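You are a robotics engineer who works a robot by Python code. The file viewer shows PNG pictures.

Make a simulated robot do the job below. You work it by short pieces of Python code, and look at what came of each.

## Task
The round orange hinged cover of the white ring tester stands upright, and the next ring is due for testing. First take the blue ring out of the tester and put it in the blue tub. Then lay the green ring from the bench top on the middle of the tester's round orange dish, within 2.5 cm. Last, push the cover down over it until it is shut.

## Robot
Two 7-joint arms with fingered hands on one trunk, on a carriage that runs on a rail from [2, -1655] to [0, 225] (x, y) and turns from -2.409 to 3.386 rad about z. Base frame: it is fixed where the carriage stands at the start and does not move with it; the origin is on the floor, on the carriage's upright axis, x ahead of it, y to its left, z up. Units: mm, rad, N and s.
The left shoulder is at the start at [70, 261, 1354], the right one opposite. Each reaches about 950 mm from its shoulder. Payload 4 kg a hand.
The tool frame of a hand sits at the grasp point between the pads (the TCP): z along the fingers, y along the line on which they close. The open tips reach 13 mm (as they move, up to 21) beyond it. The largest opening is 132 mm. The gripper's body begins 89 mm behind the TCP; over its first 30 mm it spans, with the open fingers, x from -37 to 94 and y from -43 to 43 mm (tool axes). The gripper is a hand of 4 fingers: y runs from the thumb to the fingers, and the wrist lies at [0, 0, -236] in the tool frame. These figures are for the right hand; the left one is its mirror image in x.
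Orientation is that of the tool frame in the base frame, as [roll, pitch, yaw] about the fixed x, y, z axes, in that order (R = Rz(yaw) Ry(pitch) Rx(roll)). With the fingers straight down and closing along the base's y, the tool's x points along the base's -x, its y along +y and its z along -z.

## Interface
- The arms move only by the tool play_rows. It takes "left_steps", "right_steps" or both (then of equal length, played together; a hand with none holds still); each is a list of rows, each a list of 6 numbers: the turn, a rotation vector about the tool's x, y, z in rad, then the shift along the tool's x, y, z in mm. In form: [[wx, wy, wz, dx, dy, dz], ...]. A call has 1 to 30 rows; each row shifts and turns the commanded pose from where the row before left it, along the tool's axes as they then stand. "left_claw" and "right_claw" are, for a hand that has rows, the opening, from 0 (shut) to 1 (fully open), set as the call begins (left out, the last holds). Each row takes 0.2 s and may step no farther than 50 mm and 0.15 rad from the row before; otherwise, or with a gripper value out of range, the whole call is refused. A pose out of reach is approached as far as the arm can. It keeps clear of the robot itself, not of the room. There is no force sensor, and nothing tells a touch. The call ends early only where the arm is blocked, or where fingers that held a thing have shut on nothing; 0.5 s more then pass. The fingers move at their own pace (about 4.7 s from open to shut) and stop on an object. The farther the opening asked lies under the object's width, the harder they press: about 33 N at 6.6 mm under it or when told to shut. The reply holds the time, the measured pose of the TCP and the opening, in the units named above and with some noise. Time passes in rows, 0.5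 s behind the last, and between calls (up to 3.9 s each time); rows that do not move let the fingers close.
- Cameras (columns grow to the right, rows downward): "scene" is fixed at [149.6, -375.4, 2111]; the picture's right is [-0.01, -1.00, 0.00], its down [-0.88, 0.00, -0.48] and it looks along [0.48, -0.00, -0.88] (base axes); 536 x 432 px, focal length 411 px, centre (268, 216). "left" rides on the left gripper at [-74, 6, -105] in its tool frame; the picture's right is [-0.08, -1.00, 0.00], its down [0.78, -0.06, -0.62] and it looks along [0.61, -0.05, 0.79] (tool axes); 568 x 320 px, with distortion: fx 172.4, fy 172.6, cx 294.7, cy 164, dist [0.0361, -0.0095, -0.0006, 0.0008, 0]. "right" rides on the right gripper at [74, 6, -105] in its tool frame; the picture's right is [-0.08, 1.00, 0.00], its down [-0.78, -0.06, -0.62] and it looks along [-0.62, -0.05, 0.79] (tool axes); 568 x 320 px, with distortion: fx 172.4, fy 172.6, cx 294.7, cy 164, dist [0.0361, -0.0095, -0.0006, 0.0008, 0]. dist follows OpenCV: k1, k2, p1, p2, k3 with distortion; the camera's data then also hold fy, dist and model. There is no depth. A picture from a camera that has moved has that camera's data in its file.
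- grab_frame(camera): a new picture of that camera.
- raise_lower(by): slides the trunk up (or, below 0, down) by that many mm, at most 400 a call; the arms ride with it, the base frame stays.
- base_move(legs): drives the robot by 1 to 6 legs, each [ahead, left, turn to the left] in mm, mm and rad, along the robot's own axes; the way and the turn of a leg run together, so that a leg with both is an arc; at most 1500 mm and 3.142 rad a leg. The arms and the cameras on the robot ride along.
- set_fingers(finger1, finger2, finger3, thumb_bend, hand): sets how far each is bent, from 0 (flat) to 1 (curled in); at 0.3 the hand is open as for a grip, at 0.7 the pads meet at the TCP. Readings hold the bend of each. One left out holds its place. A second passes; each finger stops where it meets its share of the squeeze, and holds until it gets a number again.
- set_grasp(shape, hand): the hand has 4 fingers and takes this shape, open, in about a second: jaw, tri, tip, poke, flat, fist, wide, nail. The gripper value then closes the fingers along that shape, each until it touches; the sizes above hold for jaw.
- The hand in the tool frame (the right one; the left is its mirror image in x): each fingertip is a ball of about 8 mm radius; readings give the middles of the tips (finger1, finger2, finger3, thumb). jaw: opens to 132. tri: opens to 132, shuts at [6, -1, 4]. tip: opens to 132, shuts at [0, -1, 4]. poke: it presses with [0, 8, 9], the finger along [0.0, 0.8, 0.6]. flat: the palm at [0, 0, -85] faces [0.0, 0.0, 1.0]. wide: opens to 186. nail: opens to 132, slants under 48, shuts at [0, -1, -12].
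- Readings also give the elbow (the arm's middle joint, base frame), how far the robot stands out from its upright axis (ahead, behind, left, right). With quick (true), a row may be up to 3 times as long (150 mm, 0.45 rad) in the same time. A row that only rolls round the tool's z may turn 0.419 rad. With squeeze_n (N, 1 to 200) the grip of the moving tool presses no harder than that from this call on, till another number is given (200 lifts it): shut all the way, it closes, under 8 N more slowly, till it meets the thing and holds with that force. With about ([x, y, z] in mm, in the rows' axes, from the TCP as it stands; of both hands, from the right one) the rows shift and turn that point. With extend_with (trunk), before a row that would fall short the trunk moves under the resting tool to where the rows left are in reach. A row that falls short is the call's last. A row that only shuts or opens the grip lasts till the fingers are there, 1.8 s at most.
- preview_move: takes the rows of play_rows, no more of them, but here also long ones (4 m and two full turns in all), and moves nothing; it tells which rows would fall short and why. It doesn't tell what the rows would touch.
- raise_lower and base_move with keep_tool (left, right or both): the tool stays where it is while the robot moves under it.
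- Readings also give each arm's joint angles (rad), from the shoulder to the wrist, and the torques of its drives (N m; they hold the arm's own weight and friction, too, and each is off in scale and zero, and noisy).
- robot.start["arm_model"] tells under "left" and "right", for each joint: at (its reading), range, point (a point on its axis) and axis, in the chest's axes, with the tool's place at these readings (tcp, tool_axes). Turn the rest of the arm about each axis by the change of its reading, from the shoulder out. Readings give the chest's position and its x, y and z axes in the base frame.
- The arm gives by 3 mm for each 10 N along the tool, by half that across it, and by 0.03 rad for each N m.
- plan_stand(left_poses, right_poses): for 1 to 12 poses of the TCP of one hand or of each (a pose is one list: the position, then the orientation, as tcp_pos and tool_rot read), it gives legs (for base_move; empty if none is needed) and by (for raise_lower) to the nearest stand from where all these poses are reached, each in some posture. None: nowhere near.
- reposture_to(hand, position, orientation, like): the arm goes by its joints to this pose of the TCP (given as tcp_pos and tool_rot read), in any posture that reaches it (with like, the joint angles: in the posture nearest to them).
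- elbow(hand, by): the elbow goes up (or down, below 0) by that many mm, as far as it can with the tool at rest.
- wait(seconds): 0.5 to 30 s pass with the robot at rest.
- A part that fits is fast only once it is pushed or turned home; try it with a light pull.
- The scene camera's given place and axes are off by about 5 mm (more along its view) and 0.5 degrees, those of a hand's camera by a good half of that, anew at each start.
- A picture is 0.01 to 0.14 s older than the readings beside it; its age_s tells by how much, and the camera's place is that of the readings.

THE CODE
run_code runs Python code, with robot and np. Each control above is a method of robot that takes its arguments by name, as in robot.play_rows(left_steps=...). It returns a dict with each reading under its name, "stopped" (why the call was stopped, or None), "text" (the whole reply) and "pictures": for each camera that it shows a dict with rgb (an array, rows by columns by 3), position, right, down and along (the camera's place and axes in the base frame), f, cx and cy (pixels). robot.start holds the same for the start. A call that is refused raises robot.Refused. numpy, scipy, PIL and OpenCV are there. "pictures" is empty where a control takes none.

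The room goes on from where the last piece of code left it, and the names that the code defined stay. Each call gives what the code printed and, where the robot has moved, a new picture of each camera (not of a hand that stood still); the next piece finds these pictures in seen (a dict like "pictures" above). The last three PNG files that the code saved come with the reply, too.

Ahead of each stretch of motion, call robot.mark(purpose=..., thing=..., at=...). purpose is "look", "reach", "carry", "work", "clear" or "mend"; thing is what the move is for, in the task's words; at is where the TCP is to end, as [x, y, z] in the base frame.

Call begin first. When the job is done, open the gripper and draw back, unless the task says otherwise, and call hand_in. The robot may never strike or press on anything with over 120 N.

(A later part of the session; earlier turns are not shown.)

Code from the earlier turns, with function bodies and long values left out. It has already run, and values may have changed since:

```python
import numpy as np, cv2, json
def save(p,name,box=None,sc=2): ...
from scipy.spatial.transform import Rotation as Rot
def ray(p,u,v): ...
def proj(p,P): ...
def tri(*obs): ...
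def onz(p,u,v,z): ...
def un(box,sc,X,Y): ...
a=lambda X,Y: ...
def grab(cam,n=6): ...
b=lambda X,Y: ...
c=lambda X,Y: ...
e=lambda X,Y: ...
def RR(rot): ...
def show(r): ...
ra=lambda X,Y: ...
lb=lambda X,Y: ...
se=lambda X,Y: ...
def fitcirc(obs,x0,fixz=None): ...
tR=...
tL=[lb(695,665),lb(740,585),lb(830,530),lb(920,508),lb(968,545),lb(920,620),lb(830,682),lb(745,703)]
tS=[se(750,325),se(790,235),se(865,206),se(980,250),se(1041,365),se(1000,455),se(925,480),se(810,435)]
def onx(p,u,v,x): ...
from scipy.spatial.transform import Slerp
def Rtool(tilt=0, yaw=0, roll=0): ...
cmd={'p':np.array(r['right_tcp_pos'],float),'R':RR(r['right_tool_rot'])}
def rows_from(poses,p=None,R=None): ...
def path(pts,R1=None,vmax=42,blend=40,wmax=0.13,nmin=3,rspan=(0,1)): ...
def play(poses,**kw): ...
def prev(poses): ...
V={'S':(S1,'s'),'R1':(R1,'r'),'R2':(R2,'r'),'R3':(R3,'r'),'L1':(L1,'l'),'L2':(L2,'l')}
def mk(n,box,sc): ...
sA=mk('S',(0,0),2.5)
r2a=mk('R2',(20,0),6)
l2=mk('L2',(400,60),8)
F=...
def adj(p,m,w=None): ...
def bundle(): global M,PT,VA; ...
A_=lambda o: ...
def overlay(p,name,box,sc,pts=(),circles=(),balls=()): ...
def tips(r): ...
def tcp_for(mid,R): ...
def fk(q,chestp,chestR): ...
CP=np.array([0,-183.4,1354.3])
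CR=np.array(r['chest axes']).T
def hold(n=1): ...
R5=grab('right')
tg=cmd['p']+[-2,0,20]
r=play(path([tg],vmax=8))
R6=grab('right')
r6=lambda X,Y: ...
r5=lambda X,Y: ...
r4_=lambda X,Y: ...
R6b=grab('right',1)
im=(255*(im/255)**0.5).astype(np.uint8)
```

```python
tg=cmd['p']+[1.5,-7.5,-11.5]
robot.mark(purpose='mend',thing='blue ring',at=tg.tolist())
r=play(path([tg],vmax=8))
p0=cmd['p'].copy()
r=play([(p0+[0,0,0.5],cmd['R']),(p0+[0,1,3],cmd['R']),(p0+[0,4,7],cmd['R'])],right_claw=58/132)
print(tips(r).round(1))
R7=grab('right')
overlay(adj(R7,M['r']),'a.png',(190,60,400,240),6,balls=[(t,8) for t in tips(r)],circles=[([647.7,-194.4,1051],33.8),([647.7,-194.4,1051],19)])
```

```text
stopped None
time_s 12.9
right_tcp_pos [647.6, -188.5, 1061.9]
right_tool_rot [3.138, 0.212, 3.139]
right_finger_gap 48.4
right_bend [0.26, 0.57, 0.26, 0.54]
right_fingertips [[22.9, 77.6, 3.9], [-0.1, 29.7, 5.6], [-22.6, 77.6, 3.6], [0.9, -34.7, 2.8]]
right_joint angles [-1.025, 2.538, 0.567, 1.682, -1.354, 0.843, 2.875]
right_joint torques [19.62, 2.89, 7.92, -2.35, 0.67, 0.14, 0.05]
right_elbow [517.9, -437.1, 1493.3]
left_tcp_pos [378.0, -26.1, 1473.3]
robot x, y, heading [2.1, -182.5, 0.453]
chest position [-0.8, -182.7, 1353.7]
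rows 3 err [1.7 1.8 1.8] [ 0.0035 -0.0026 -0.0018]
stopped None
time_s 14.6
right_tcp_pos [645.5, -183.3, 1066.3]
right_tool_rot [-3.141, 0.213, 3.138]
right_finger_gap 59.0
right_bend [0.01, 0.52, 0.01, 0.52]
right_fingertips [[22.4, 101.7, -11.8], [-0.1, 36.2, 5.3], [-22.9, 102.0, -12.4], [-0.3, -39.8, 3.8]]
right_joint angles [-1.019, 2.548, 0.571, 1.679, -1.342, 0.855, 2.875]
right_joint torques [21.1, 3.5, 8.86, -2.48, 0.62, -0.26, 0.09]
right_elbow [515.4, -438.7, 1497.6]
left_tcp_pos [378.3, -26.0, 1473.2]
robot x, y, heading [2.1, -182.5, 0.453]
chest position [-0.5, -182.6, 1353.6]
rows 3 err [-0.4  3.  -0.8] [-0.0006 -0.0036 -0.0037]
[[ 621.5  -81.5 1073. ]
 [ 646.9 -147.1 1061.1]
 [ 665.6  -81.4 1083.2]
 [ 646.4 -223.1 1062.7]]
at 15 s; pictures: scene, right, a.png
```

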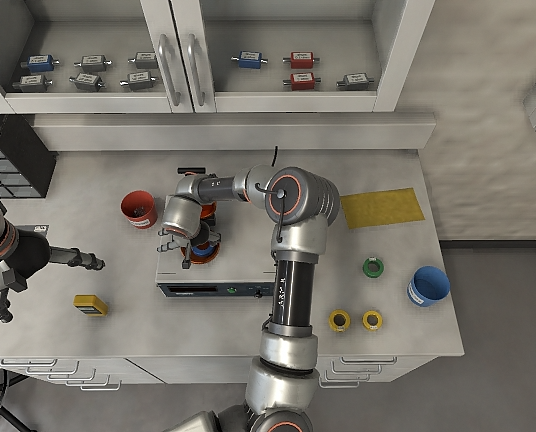

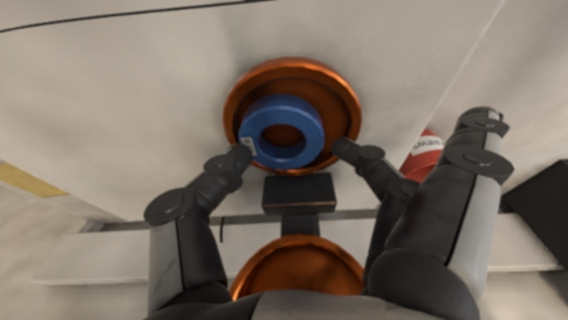

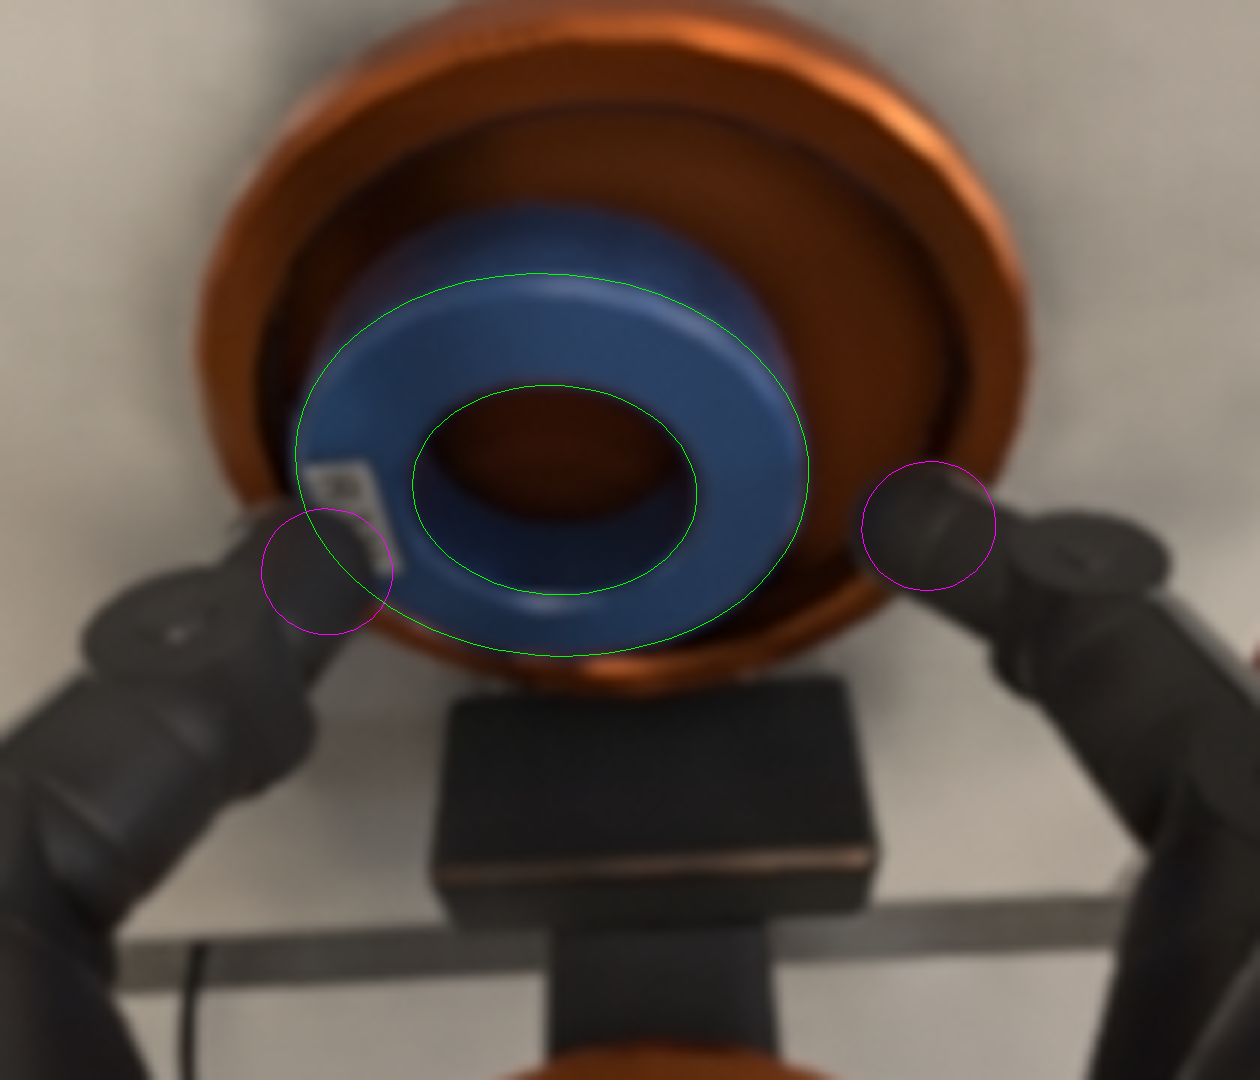

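```python
def est(r):
    P,A,t,TR=fk(r['right_joint angles'],CP,CR)
    return (t+np.array(r['right_tcp_pos']))/2
print(est(r),cmd['p'])
cmd['p']=est(r)
MID=np.array([0,-1.3,4.4])
Rg=Rtool(6,4)
tg=tcp_for([646.3,-168.9,1046],Rg)
robot.mark(purpose='mend',thing='blue ring',at=tg.tolist())
p0=cmd['p'].copy();top=tg+[0,0,20]
sp=Slerp([0,1],Rot.from_matrix([cmd['R'],Rg]))
ps=[(p0+(top-p0)*f,sp(f).as_matrix()) for f in(.1,.3,.55,.8,.95,1)]+[(tg+[0,0,h],Rg) for h in(16,9,3,0)]
prev(ps)
r=play(ps,right_claw=24/132)
print(tips(r).round(1),est(r))
R8=grab('right')
overlay(adj(R8,M['r']),'a.png',(170,60,380,240),6,balls=[(t,8) for t in tips(r)],circles=[([648,-194.8,1051],33.8),([648,-194.8,1051],19)])
```

```text
[ 645.92503429 -184.1534318  1067.21284424] [ 645.93728246 -186.3        1067.05677262]
every row is in reach
right fingertips at the last pose, as now bent (base frame): [[615.0, -70.0, 1060.0], [644.0, -133.0, 1045.0], [661.0, -66.0, 1064.0], [650.0, -209.0, 1046.0]]
stopped None
time_s 16.9
right_tcp_pos [646.9, -169.1, 1049.2]
right_tool_rot [3.141, 0.105, -3.076]
right_finger_gap 23.6
right_bend [0.0, 0.63, 0.0, 0.62]
right_fingertips [[23.3, 103.2, -13.2], [0.5, 19.8, 5.4], [-23.3, 102.3, -13.1], [0.6, -21.7, 4.2]]
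right_joint angles [-1.112, 2.553, 0.623, 1.571, -1.211, 0.895, 2.667]
right_joint torques [22.01, 3.64, 9.2, -2.65, 0.71, -0.28, 0.13]
right_elbow [529.0, -431.7, 1472.4]
left_tcp_pos [379.6, -26.9, 1475.0]
robot x, y, heading [2.1, -182.5, 0.453]
chest position [-0.3, -182.9, 1353.6]
rows 10 err [ 1.1 -1.5 -1.2] [ 0.0006 -0.0002 -0.0042]
[[ 615.6  -67.7 1059.9]
 [ 645.7 -149.3 1043.8]
 [ 661.9  -65.6 1064.7]
 [ 648.2 -190.8 1044.9]] [ 646.43613288 -169.00745617 1050.28479628]
at 17 s; pictures: scene, right, a.png
```

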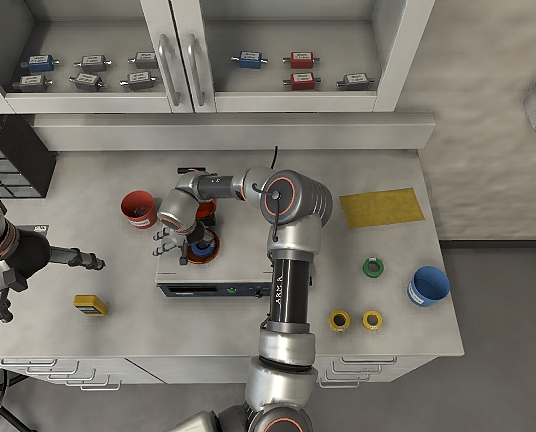

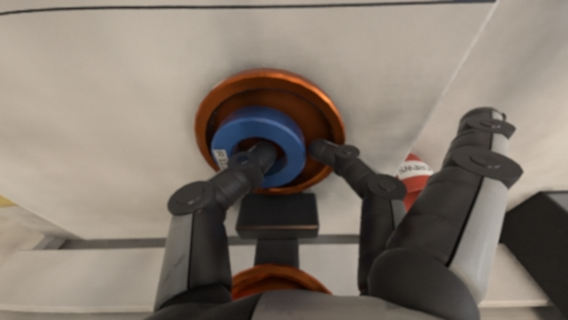

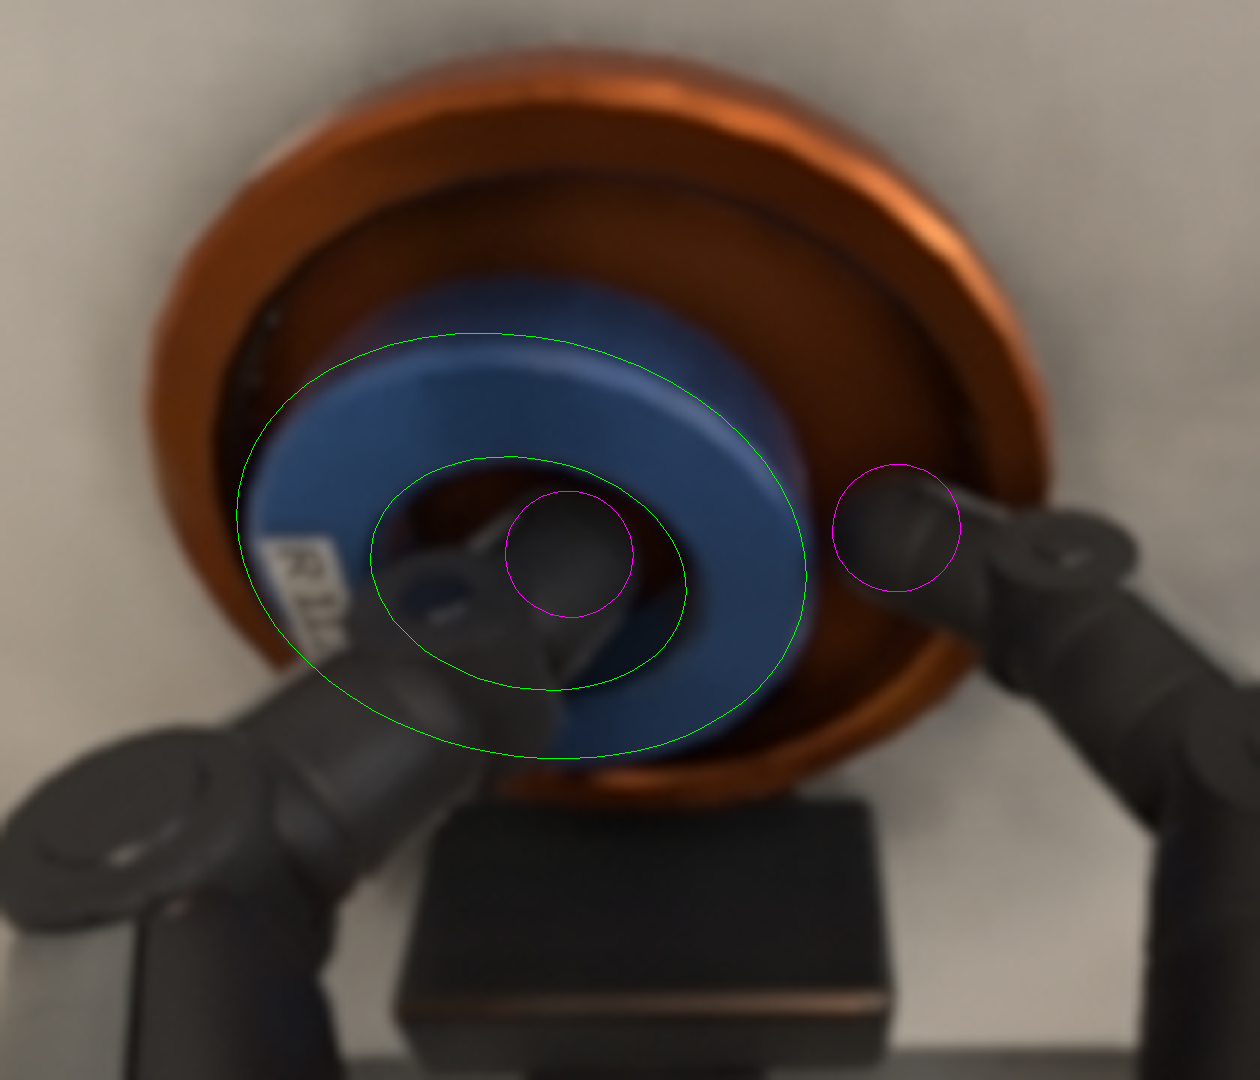

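```python
r=play([(cmd['p']+[0,0.7,-1.5],cmd['R'])]*3,right_claw=0,squeeze_n=18)
print(tips(r).round(1),est(r))
g0=r['right_finger_gap']
save(r['pictures']['right'],'b.png',(170,60,380,240),4)
if 9<g0<19:
    tg=cmd['p']+[-3,0,25]
    robot.mark(purpose='carry',thing='blue ring',at=tg.tolist())
    r=play(path([tg],vmax=12))
R9=grab('right')
overlay(adj(R9,M['r']),'a.png',(170,60,380,240),4,balls=[(t,8) for t in tips(r)])
```

```text
stopped None
time_s 17.9
right_tcp_pos [646.6, -168.6, 1048.6]
right_tool_rot [3.139, 0.105, -3.076]
right_finger_gap 10.1
right_bend [0.04, 0.67, 0.04, 0.66]
right_fingertips [[22.7, 100.0, -9.2], [-0.4, 13.6, 5.2], [-23.3, 99.5, -10.4], [0.5, -15.4, 2.6]]
right_joint angles [-1.114, 2.555, 0.621, 1.569, -1.213, 0.89, 2.667]
right_joint torques [21.51, 3.75, 9.37, -2.51, 0.72, -0.12, 0.07]
right_elbow [530.8, -428.3, 1471.8]
left_tcp_pos [379.5, -27.0, 1475.0]
robot x, y, heading [2.1, -182.5, 0.453]
chest position [-0.3, -183.0, 1353.6]
rows 3 err [ 0.8 -1.7 -0.3] [ 0.0026 -0.0001 -0.0039]
[[ 616.5  -70.4 1055.6]
 [ 646.6 -155.  1043.5]
 [ 662.1  -67.9 1061.6]
 [ 647.4 -184.  1045.9]] [ 646.76658366 -168.62453552 1049.30605267]
Traceback (most recent call last):
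  File "code19", line 5, in <module>
    save(r['pictures']['right'],'b.png',(170,60,380,240),4)
         ~~~~~~~~~~~~~^^^^^^^^^
KeyError: 'right'
at 18 s; pictures: scene, right
```

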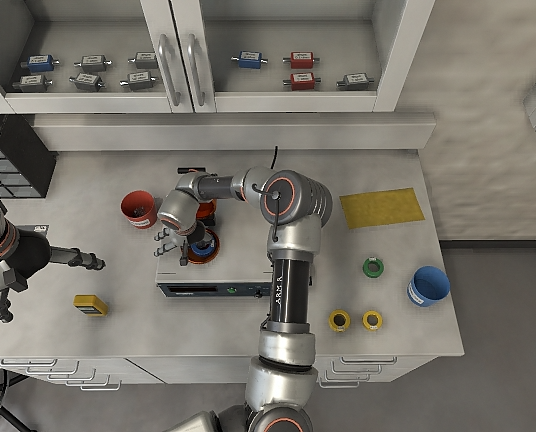

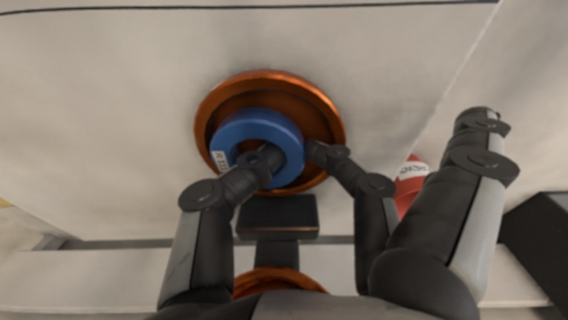

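```python
cmd['p']=cmd['p']+[0.7,-1.5,0]
tg=cmd['p']+[-3,0,28]
robot.mark(purpose='carry',thing='blue ring',at=tg.tolist())
r=play(path([tg],vmax=13))
R9=grab('right')
overlay(adj(R9,M['r']),'a.png',(170,60,380,240),5,balls=[(t,8) for t in tips(r)],circles=[([645,-195.5,1079],33.8)])
```

```text
stopped None
time_s 19.1
right_tcp_pos [644.4, -168.2, 1078.2]
right_tool_rot [3.139, 0.105, -3.076]
right_finger_gap 11.3
right_bend [0.25, 0.67, 0.25, 0.66]
right_fingertips [[23.3, 78.7, 3.0], [0.5, 12.8, 4.7], [-22.6, 79.8, 2.7], [0.5, -15.4, 2.6]]
right_joint angles [-1.063, 2.532, 0.641, 1.593, -1.203, 0.942, 2.662]
right_joint torques [22.23, 3.76, 10.29, -3.34, 0.93, -0.05, 0.08]
right_elbow [522.2, -439.3, 1487.4]
left_tcp_pos [379.8, -26.6, 1474.9]
robot x, y, heading [2.1, -182.5, 0.453]
chest position [0.9, -183.2, 1353.5]
rows 4 err [0.9 0.2 1.3] [ 0.0026 -0.0001 -0.0039]
at 19 s; pictures: scene, right, a.png
```

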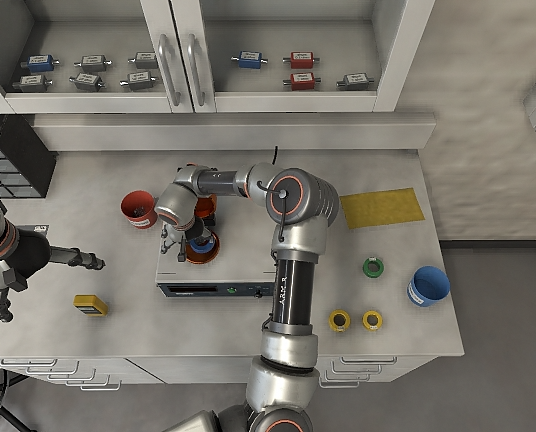

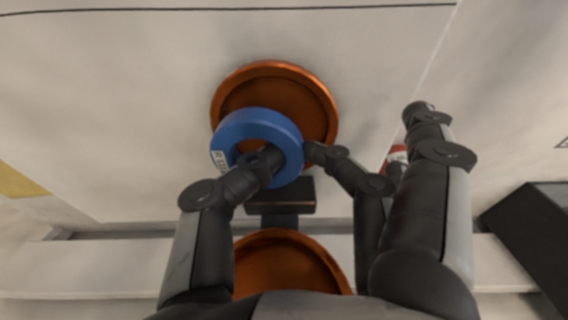

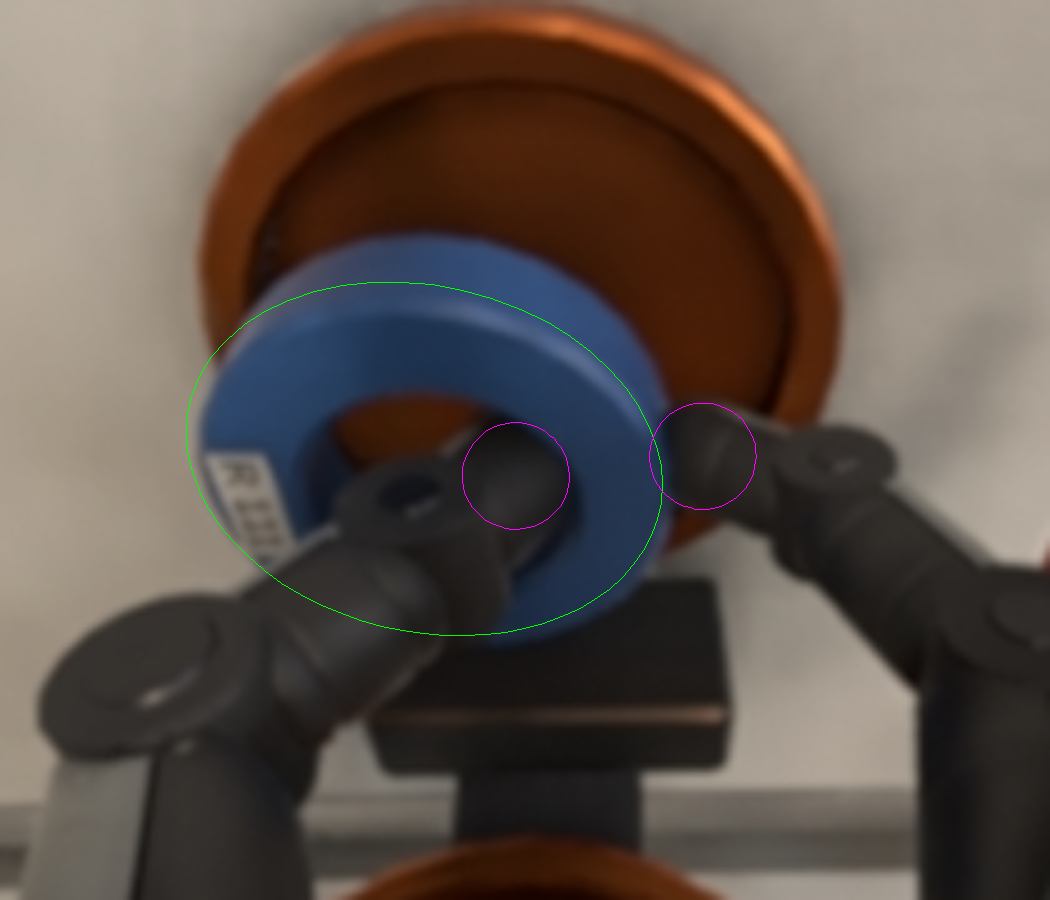

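```python
def rev(obs,n): return [(VA[n],u,v) for _,u,v in obs]
tubobs=rev(tR,'R2')+rev(tL,'L2')+rev(tS,'S')
tub,e_=fitcirc(tubobs,[543,-841,1000,50]);print(tub,e_)
p9=adj(R9,M['r']);r9=lambda X,Y:(p9,)+un((170,60),5,X,Y)
ob=[r9(200,440),r9(260,345),r9(420,300),r9(580,355),r9(672,490),r9(620,605),r9(510,648),r9(225,520)]
for z in(1077,1080,1083):print(z,fitcirc(ob,[645,-195,z,34],z))
RC=cmd['R'].T@(np.array([647,-194.5,1080])-est(r));print('ring top centre in tool',RC)
Rt_=Rtool(6,0)
tg=np.array([tub[0],tub[1]-4,tub[2]+55])-Rt_@RC
ps=path([[630,-215,1100],[580,-560,1100],[tg[0],tg[1]+25,1075],tg],Rt_,blend=60,vmax=46)
prev(ps)
robot.mark(purpose='carry',thing='blue ring',at=tg.tolist())
r=play(ps)
R10=grab('right');S10=grab('scene')
overlay(adj(R10,M['r']),'a.png',(130,20,400,240),5,circles=[(tub[:3],tub[3])])
save(S10,'b.png',(340,200,480,330),7)
```

```text
[ 555.1 -851.7  979.9   51.3] 1.12
1077 (array([ 650.3, -194.5, 1067.1,   35.1]), np.float64(0.42))
1080 (array([ 647.5, -193.7, 1070.3,   34. ]), np.float64(0.4))
1083 (array([ 644.7, -192.9, 1083. ,   32.9]), np.float64(0.39))
ring top centre in tool [ -0.65959247 -25.55670536  -1.4874544 ]
every row is in reach
right fingertips at the last pose, as now bent (base frame): [[532.0, -752.0, 1028.0], [555.0, -818.0, 1028.0], [578.0, -752.0, 1033.0], [555.0, -846.0, 1030.0]]
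stopped None
time_s 23.3
right_tcp_pos [557.1, -829.7, 1033.4]
right_tool_rot [-3.141, 0.106, 3.14]
right_finger_gap 11.2
right_bend [0.25, 0.67, 0.25, 0.66]
right_fingertips [[22.3, 79.2, 4.0], [0.5, 12.8, 4.7], [-23.6, 79.4, 3.9], [0.5, -15.4, 2.6]]
right_joint angles [-0.768, 0.997, 1.213, 1.257, -2.033, 1.66, 1.173]
right_joint torques [-0.53, 20.04, 11.39, 4.98, 1.17, -0.32, 0.06]
right_elbow [215.4, -735.8, 1217.2]
left_tcp_pos [379.6, -27.2, 1475.1]
robot x, y, heading [2.1, -182.5, 0.453]
chest position [0.7, -183.7, 1353.9]
rows 18 err [2.5 0.4 0. ] [-0.0006 -0.0013 -0.0017]
at 23 s; pictures: scene, right, a.png, b.png
```

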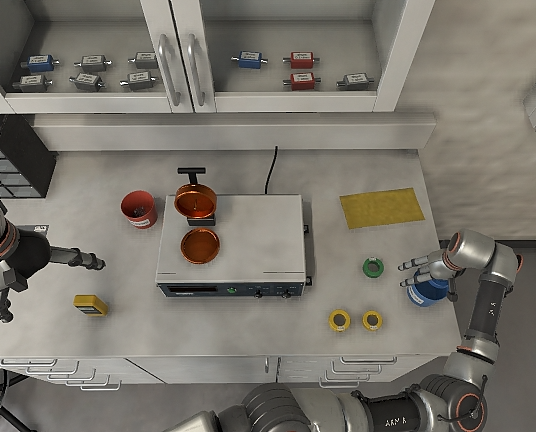

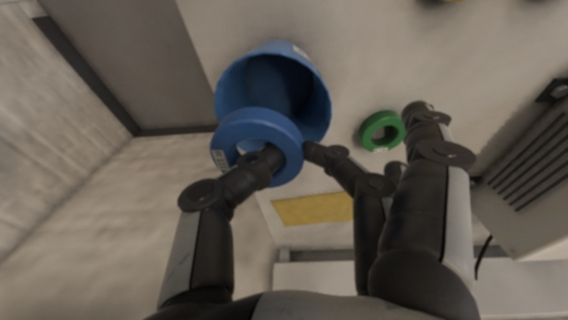

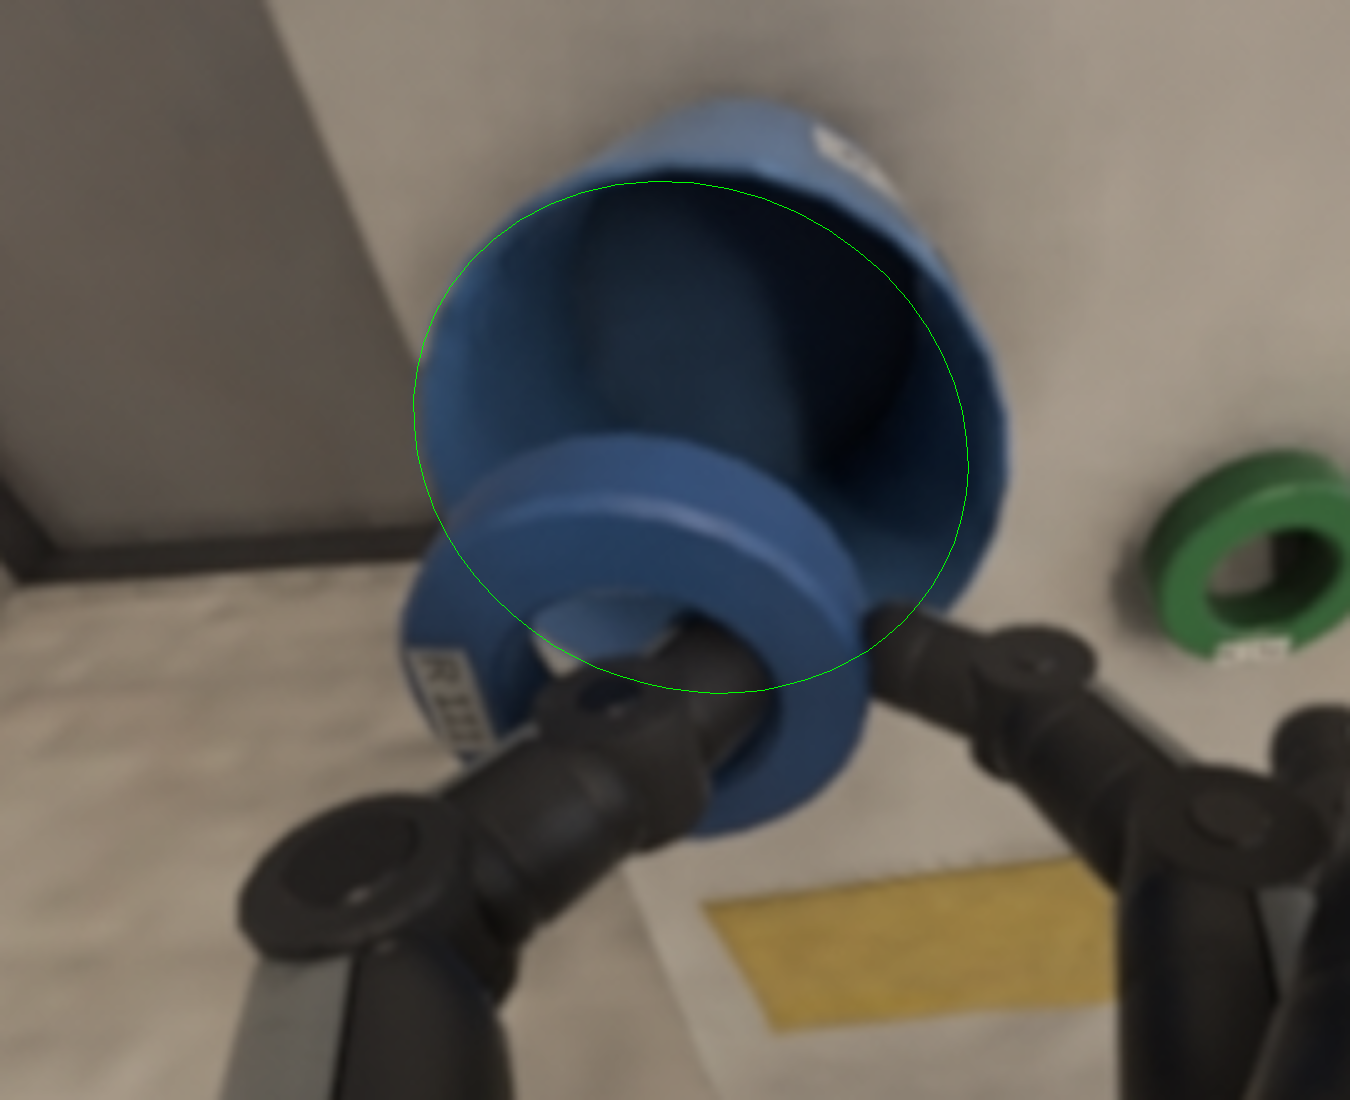

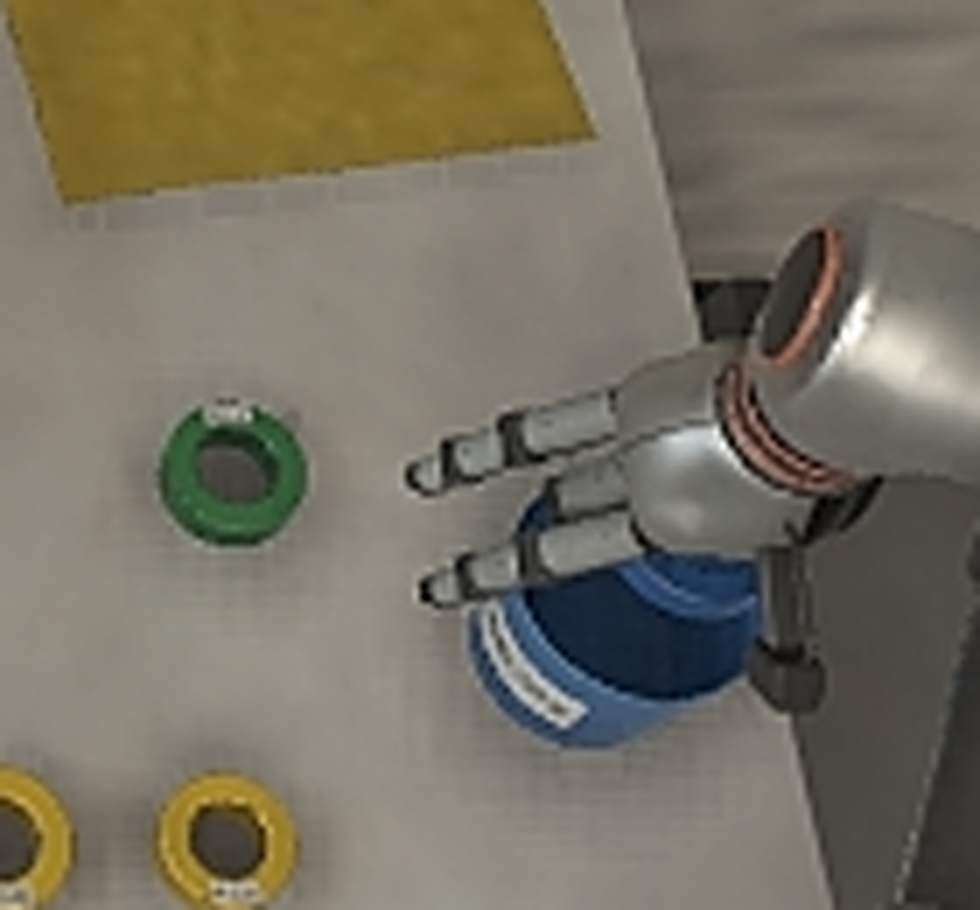

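```python
V['R10']=(R10,'r');r10=mk('R10',(130,20),5);s10=mk('S',(340,200),7)
F['glabel'].append(r10(1253,650));F['clothFR'].append(r10(701,905));F['clothBR']=[r10(776,1032),sA(1031,470)]
F['tublabel']=[r10(815,130),r2a(452,172),l2(597,598)]
F.pop('tublabel')
bundle()
t10=[A_(r10(*q)) for q in[(418,380),(470,255),(570,183),(690,165),(810,190),(930,262),(995,375),(1006,480),(960,595),(428,490)]]
print('all',fitcirc(rev(tR,'R2')+rev(tL,'L2')+rev(tS,'S')+t10*3,[543,-841,1000,50]))
print('S+10',fitcirc(rev(tS,'S')+t10,[543,-841,1000,50]),'R2+10',fitcirc(rev(tR,'R2')+t10,[543,-841,1000,50]))
for z in(985,990,995):print(z,fitcirc(t10,[543,-841,z,50],z))
pT=dict(VA['R10']);Rm=RR(r['right_tool_rot'])
for k in('right','down','along'):pT[k]=Rm.T@pT[k]
pT['position']=Rm.T@(pT['position']-r['right_tcp_pos'])
for n,X,Y,x in(('thB',605,695,11),('thA',350,862,12),('fB',1030,660,10),('fA',1230,815,11)):
    print(n,onx(pT,*un((130,20),5,X,Y),x))
save(R10,'a.png',(345,95,425,170),12)
```

```text
s [ 1.1000e-03  1.2000e-03 -1.7000e-03 -9.8620e-01 -1.3838e+00  4.1569e+00]
r [-2.5000e-03  2.1000e-03 -9.0000e-04  9.9790e-01  3.4780e-01  1.4214e+00]
l [-3.1000e-03  1.0000e-03  2.4000e-03  1.0241e+00  1.0687e+00  1.0238e+00]
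blabel [ 648.1 -211.5 1051.6] [2.5 1.9 3. ] [0.3, 0.0, 0.1, 0.0]
hL [ 761.3 -147.9 1248.6] [3.6 2.3 3.3] [0.1, 0.3, 0.3]
hR [ 761.4 -218.4 1248.7] [3.5 2.2 3.2] [0.2, 0.3, 0.2]
pin [ 699.  -184.  1163.8] [2.7 1.9 2.4] [0.4, 0.5, 0.1, 0.5]
blkBL [ 716.5 -145.2 1032.2] [3.5 2.  3.3] [0.2, 0.1, 0.2, 0.1]
blkBR [ 715.5 -222.8 1033.1] [2.9 2.  3. ] [0.2, 0.1, 0.3, 0.2]
blkTL [ 716.  -145.8 1070.4] [3.  1.9 2.7] [0.2, 0.7, 0.2, 0.2]
blkTR [ 716.7 -222.7 1070.1] [2.7 2.  2.6] [0.2, 0.5, 0.5, 0.2]
tBL [ 820.8  -67.  1031.7] [3.5 2.4 2.9] [0.3, 0.7, 0.5, 0.1]
tBR [ 825.1 -479.9 1027.3] [5.  2.6 6. ] [0.2, 0.2]
glabel [ 653.4 -703.1  923.8] [2.3 2.  2.7] [0.1, 0.3, 0.3, 0.2]
y1label [ 440.  -587.   920.9] [2.2 2.7 4.7] [0.5, 0.5, 0.4, 0.1]
y2label [ 442.1 -680.5  922.1] [2.2 3.  4.7] [0.0, 0.2, 0.1, 0.2]
clothFR [ 805.9 -904.   901.3] [2.7 2.4 3. ] [0.4, 0.3, 0.1, 0.3]
clothFL [ 771.2 -648.1  900.7] [5.2 3.5 7.8] [0.1, 0.1]
clothBL [ 895.  -627.7  903. ] [6.2 3.5 7.9] [0.1, 0.2]
corner [ 371.1 -935.2  897.5] [2.5 4.1 5. ] [0.3, 0.2, 0.3, 0.1]
cupb [ 802.3 -612.7 1415.9] [3.  2.4 2.5] [0.2, 0.1]
clothBR [ 928.3 -883.3  904.1] [4.3 2.7 3.7] [0.2, 0.2]
all (array([ 552.8, -846.5,  986.2,   51.6]), np.float64(1.13))
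S+10 (array([ 551.8, -846.1,  989.6,   51.2]), np.float64(0.58)) R2+10 (array([ 552.4, -846. ,  987.8,   51.2]), np.float64(0.94))
985 (array([ 553.6, -846.9,  985. ,   52.8]), np.float64(0.39))
990 (array([ 550.8, -846. ,  990. ,   50.9]), np.float64(0.38))
995 (array([ 548.1, -845.2,  997.8,   49.1]), np.float64(0.37))
thB [ 11.  -25.  -16.3]
thA [ 12.  -45.1 -44. ]
fB [ 10.   28.8 -13.2]
fA [ 11.   42.4 -43.2]
at 23 s; pictures: a.png
```

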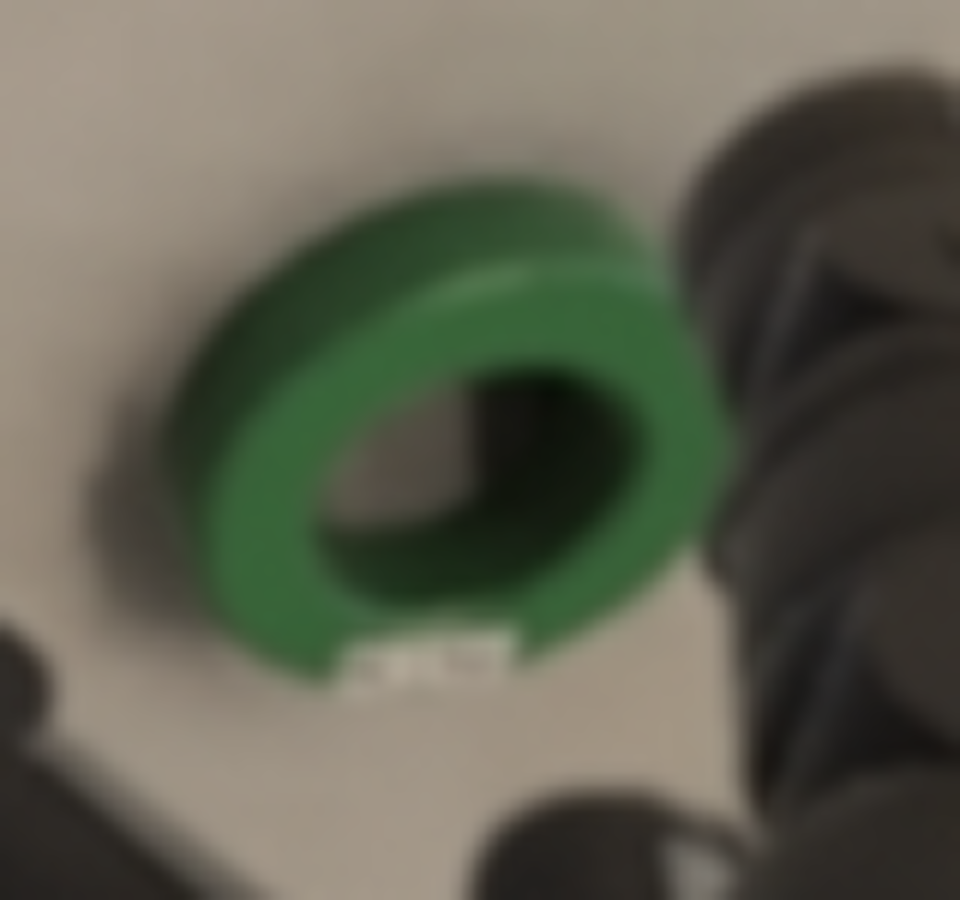

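```python
g10=mk('R10',(345,95),12)
go=[A_(g10(*q)) for q in[(200,530),(260,410),(400,305),(560,255),(680,310),(730,440),(640,590),(300,680),(225,610)]]
gi=[A_(g10(*q)) for q in[(312,520),(370,425),(470,378),(570,370),(645,440),(590,545),(480,603),(360,590)]]
for z in(919,922,925):print(z,fitcirc(go,[627,-705,z,32],z),fitcirc(gi,[627,-705,z,17],z))
gf=[A_(g10(*q)) for q in[(165,440),(225,320),(350,215),(480,172),(570,180)]]
for z in(900,903,906):print('foot',z,fitcirc(gf,[627,-705,z,32],z))
print(est(r),cmd['p']);cmd['p']=(est(r)*2+cmd['p'])/3
Rd=Rtool(6,0,12);print('tool z',Rd[:,2])
tg=np.array([551.5,-846+12,989.5])
ps=path([[tg[0],tg[1]+1,1018],tg],Rd,vmax=14,blend=10,rspan=(0,.8))
prev(ps)
robot.mark(purpose='carry',thing='blue ring',at=tg.tolist())
r=play(ps)
R11=grab('right')
overlay(adj(R11,M['r']),'a.png',(130,20,400,240),4,circles=[([552,-846,988.5],51.2)])
```

```text
919 (array([ 631. , -703.3, 2236.5,   30.4]), np.float64(0.83)) (array([ 631. , -701.5,  919. ,   18.2]), np.float64(0.62))
922 (array([ 628.7, -705. ,  922. ,   30. ]), np.float64(0.82)) (array([ 628.7, -703.2,  922. ,   17.9]), np.float64(0.61))
925 (array([ 626.5, -706.7,  925. ,   29.6]), np.float64(0.81)) (array([ 626.5, -705. ,  925. ,   17.7]), np.float64(0.6))
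foot 900 (array([ 630.4, -701.6, -404.3,   31.3]), np.float64(0.32))
foot 903 (array([ 628.4, -703.2,  903. ,   30.9]), np.float64(0.31))
foot 906 (array([ 626.3, -704.7,  908.5,   30.5]), np.float64(0.31))
[ 557.33080503 -829.42286596 1033.57607162] [ 554.59950217 -830.14329464 1033.35174784]
tool z [ 0.10224427  0.20791169 -0.97278921]
every row is in reach
right fingertips at the last pose, as now bent (base frame): [[526.0, -757.0, 999.0], [550.0, -821.0, 987.0], [571.0, -757.0, 1004.0], [551.0, -849.0, 983.0]]
stopped None
time_s 24.9
right_tcp_pos [550.4, -835.5, 989.9]
right_tool_rot [2.934, 0.102, -3.138]
right_finger_gap 11.2
right_bend [0.26, 0.67, 0.26, 0.66]
right_fingertips [[22.8, 77.9, 3.6], [0.5, 12.8, 4.7], [-23.4, 77.7, 3.8], [0.5, -15.4, 2.6]]
right_joint angles [-0.661, 1.004, 1.126, 0.984, -1.913, 1.651, 0.967]
right_joint torques [-0.08, 22.27, 9.73, 5.15, 1.47, -0.12, 0.06]
right_elbow [233.2, -725.7, 1207.1]
left_tcp_pos [379.7, -27.2, 1475.0]
robot x, y, heading [2.1, -182.5, 0.453]
chest position [0.9, -183.7, 1353.9]
rows 6 err [-1.1 -1.5  0.4] [-0.0018  0.0027  0.0034]
at 25 s; pictures: scene, right, a.png
```

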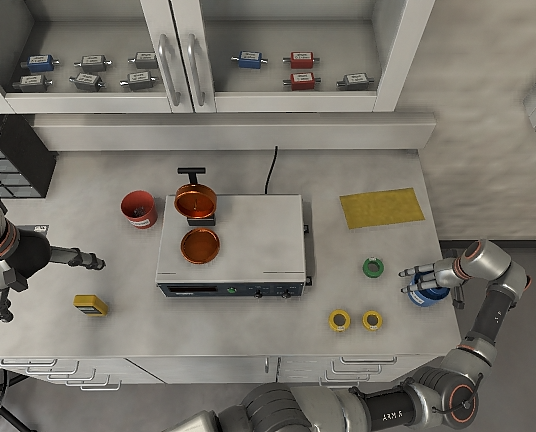

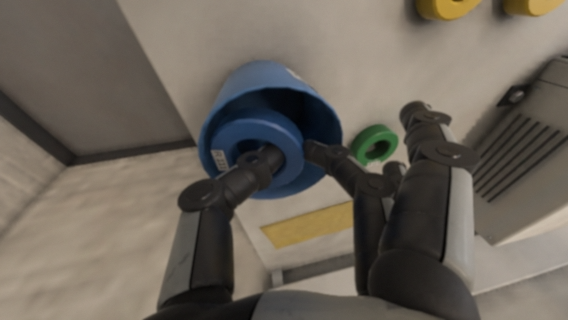

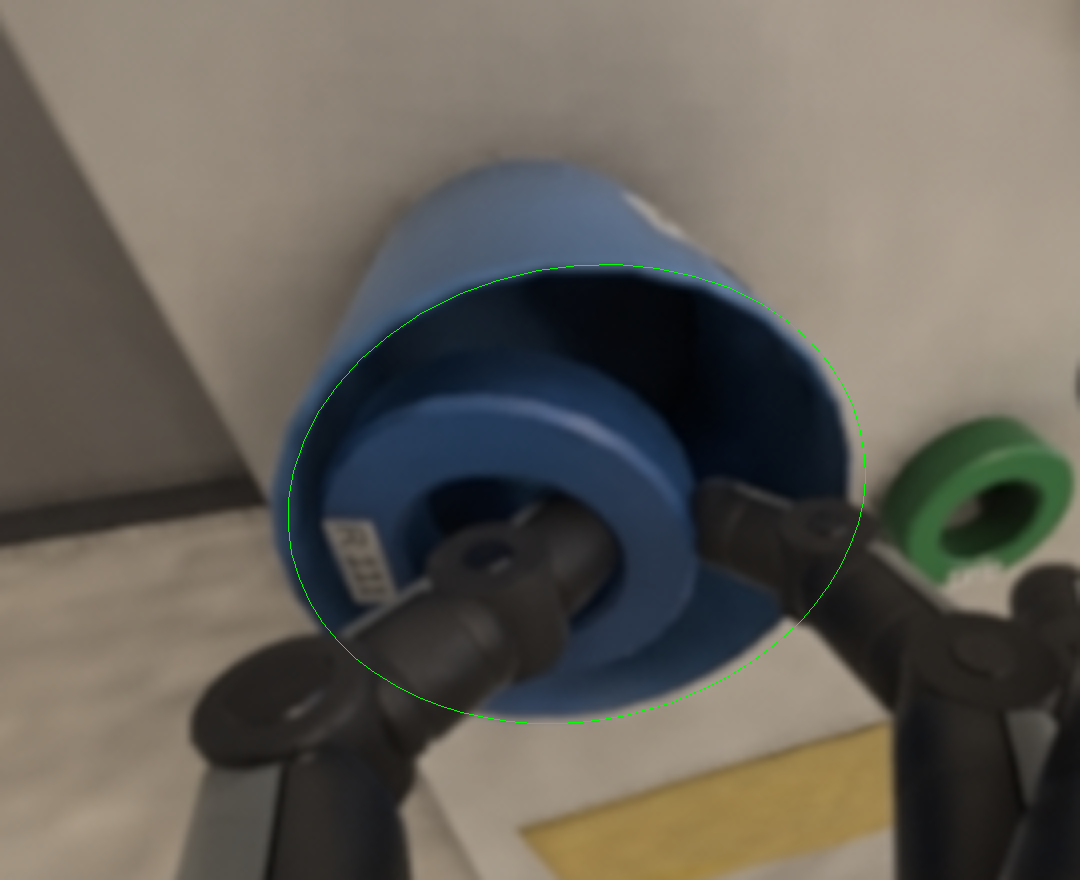

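```python
robot.mark(purpose='clear',thing='blue ring',at=(cmd['p']+[0,-1.5,-2]).tolist())
r=play([(cmd['p']+[0,-1.5,-2],cmd['R'])]*2,right_claw=26/132)
R12=grab('right');S12=grab('scene')
save(R12,'a.png',(130,20,400,240),4);save(S12,'b.png',(340,200,480,330),6)
```

```text
stopped None
time_s 25.8
right_tcp_pos [550.7, -835.9, 989.4]
right_tool_rot [2.936, 0.103, -3.138]
right_finger_gap 20.8
right_bend [0.17, 0.63, 0.17, 0.64]
right_fingertips [[23.0, 88.2, -1.3], [0.0, 19.0, 5.0], [-22.4, 88.5, -1.9], [1.0, -18.4, 3.1]]
right_joint angles [-0.66, 1.005, 1.122, 0.979, -1.913, 1.646, 0.963]
right_joint torques [-1.39, 20.61, 9.38, 4.28, 0.91, -0.13, 0.14]
right_elbow [237.0, -726.5, 1206.0]
left_tcp_pos [379.2, -27.6, 1475.1]
robot x, y, heading [2.1, -182.4, 0.453]
chest position [0.5, -182.9, 1353.9]
rows 2 err [-0.8 -0.4  1.9] [-0.0038  0.0017  0.0032]
at 26 s; pictures: scene, right, a.png, b.png
```

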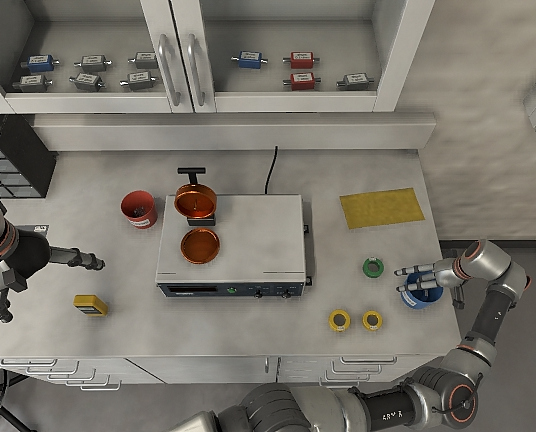

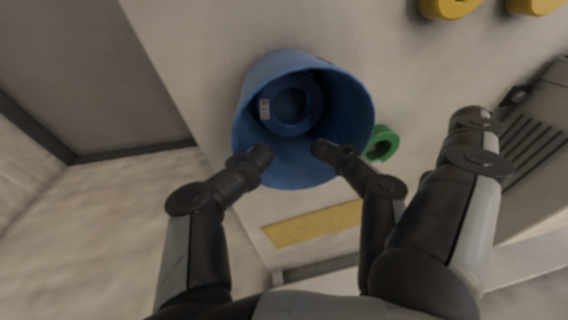

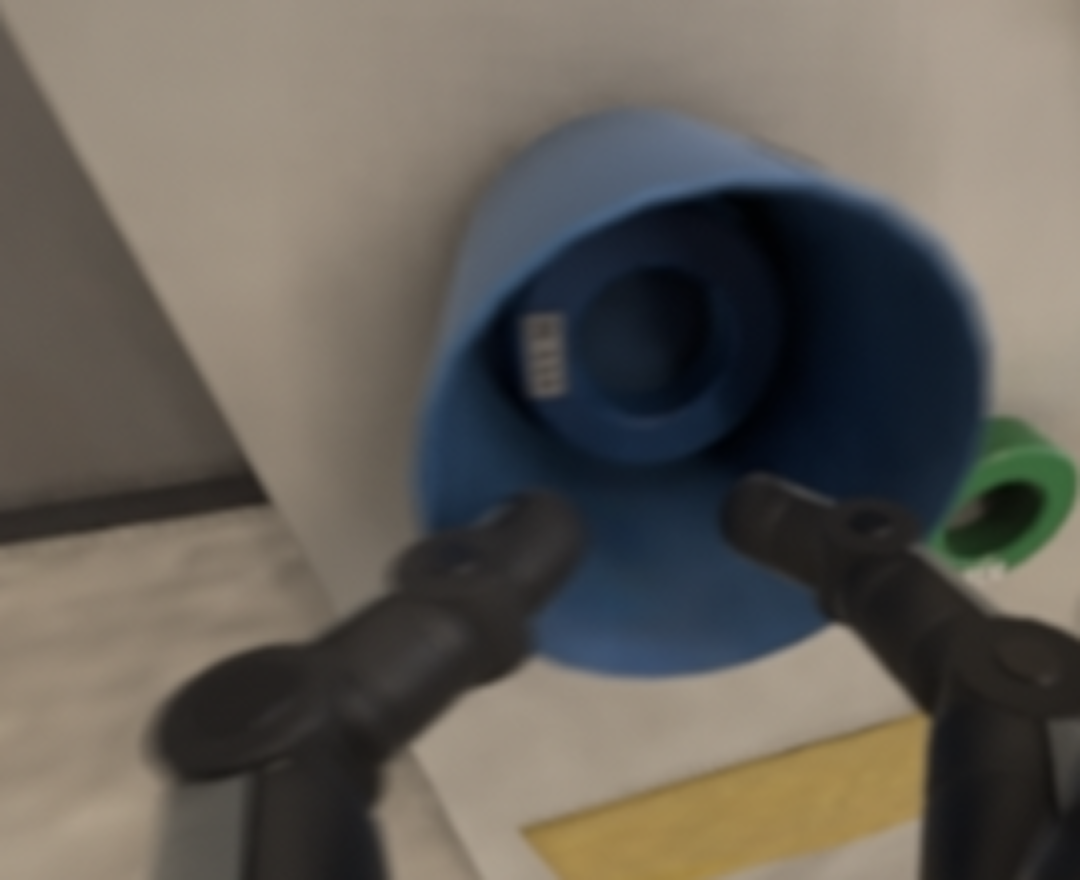

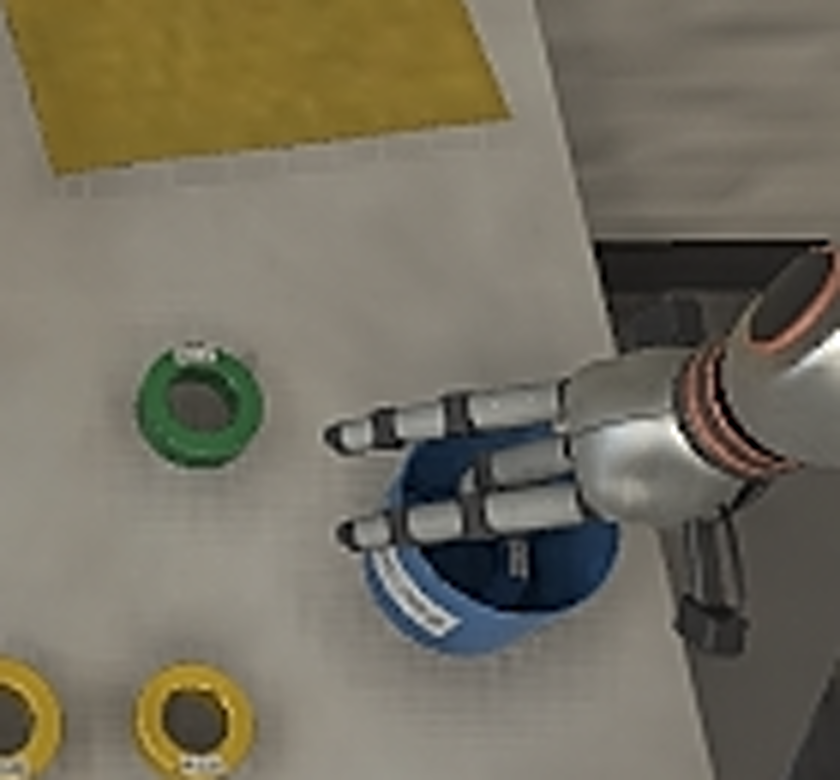

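```python
R13=grab('right');S13=grab('scene')
save(R13,'a.png',(130,20,400,240),4);save(S13,'b.png',(340,200,480,330),6)
print(np.abs(R13['rgb'].astype(int)-R12['rgb']).mean())
```

```text
3.253471610915493
at 26 s; pictures: a.png, b.png
```

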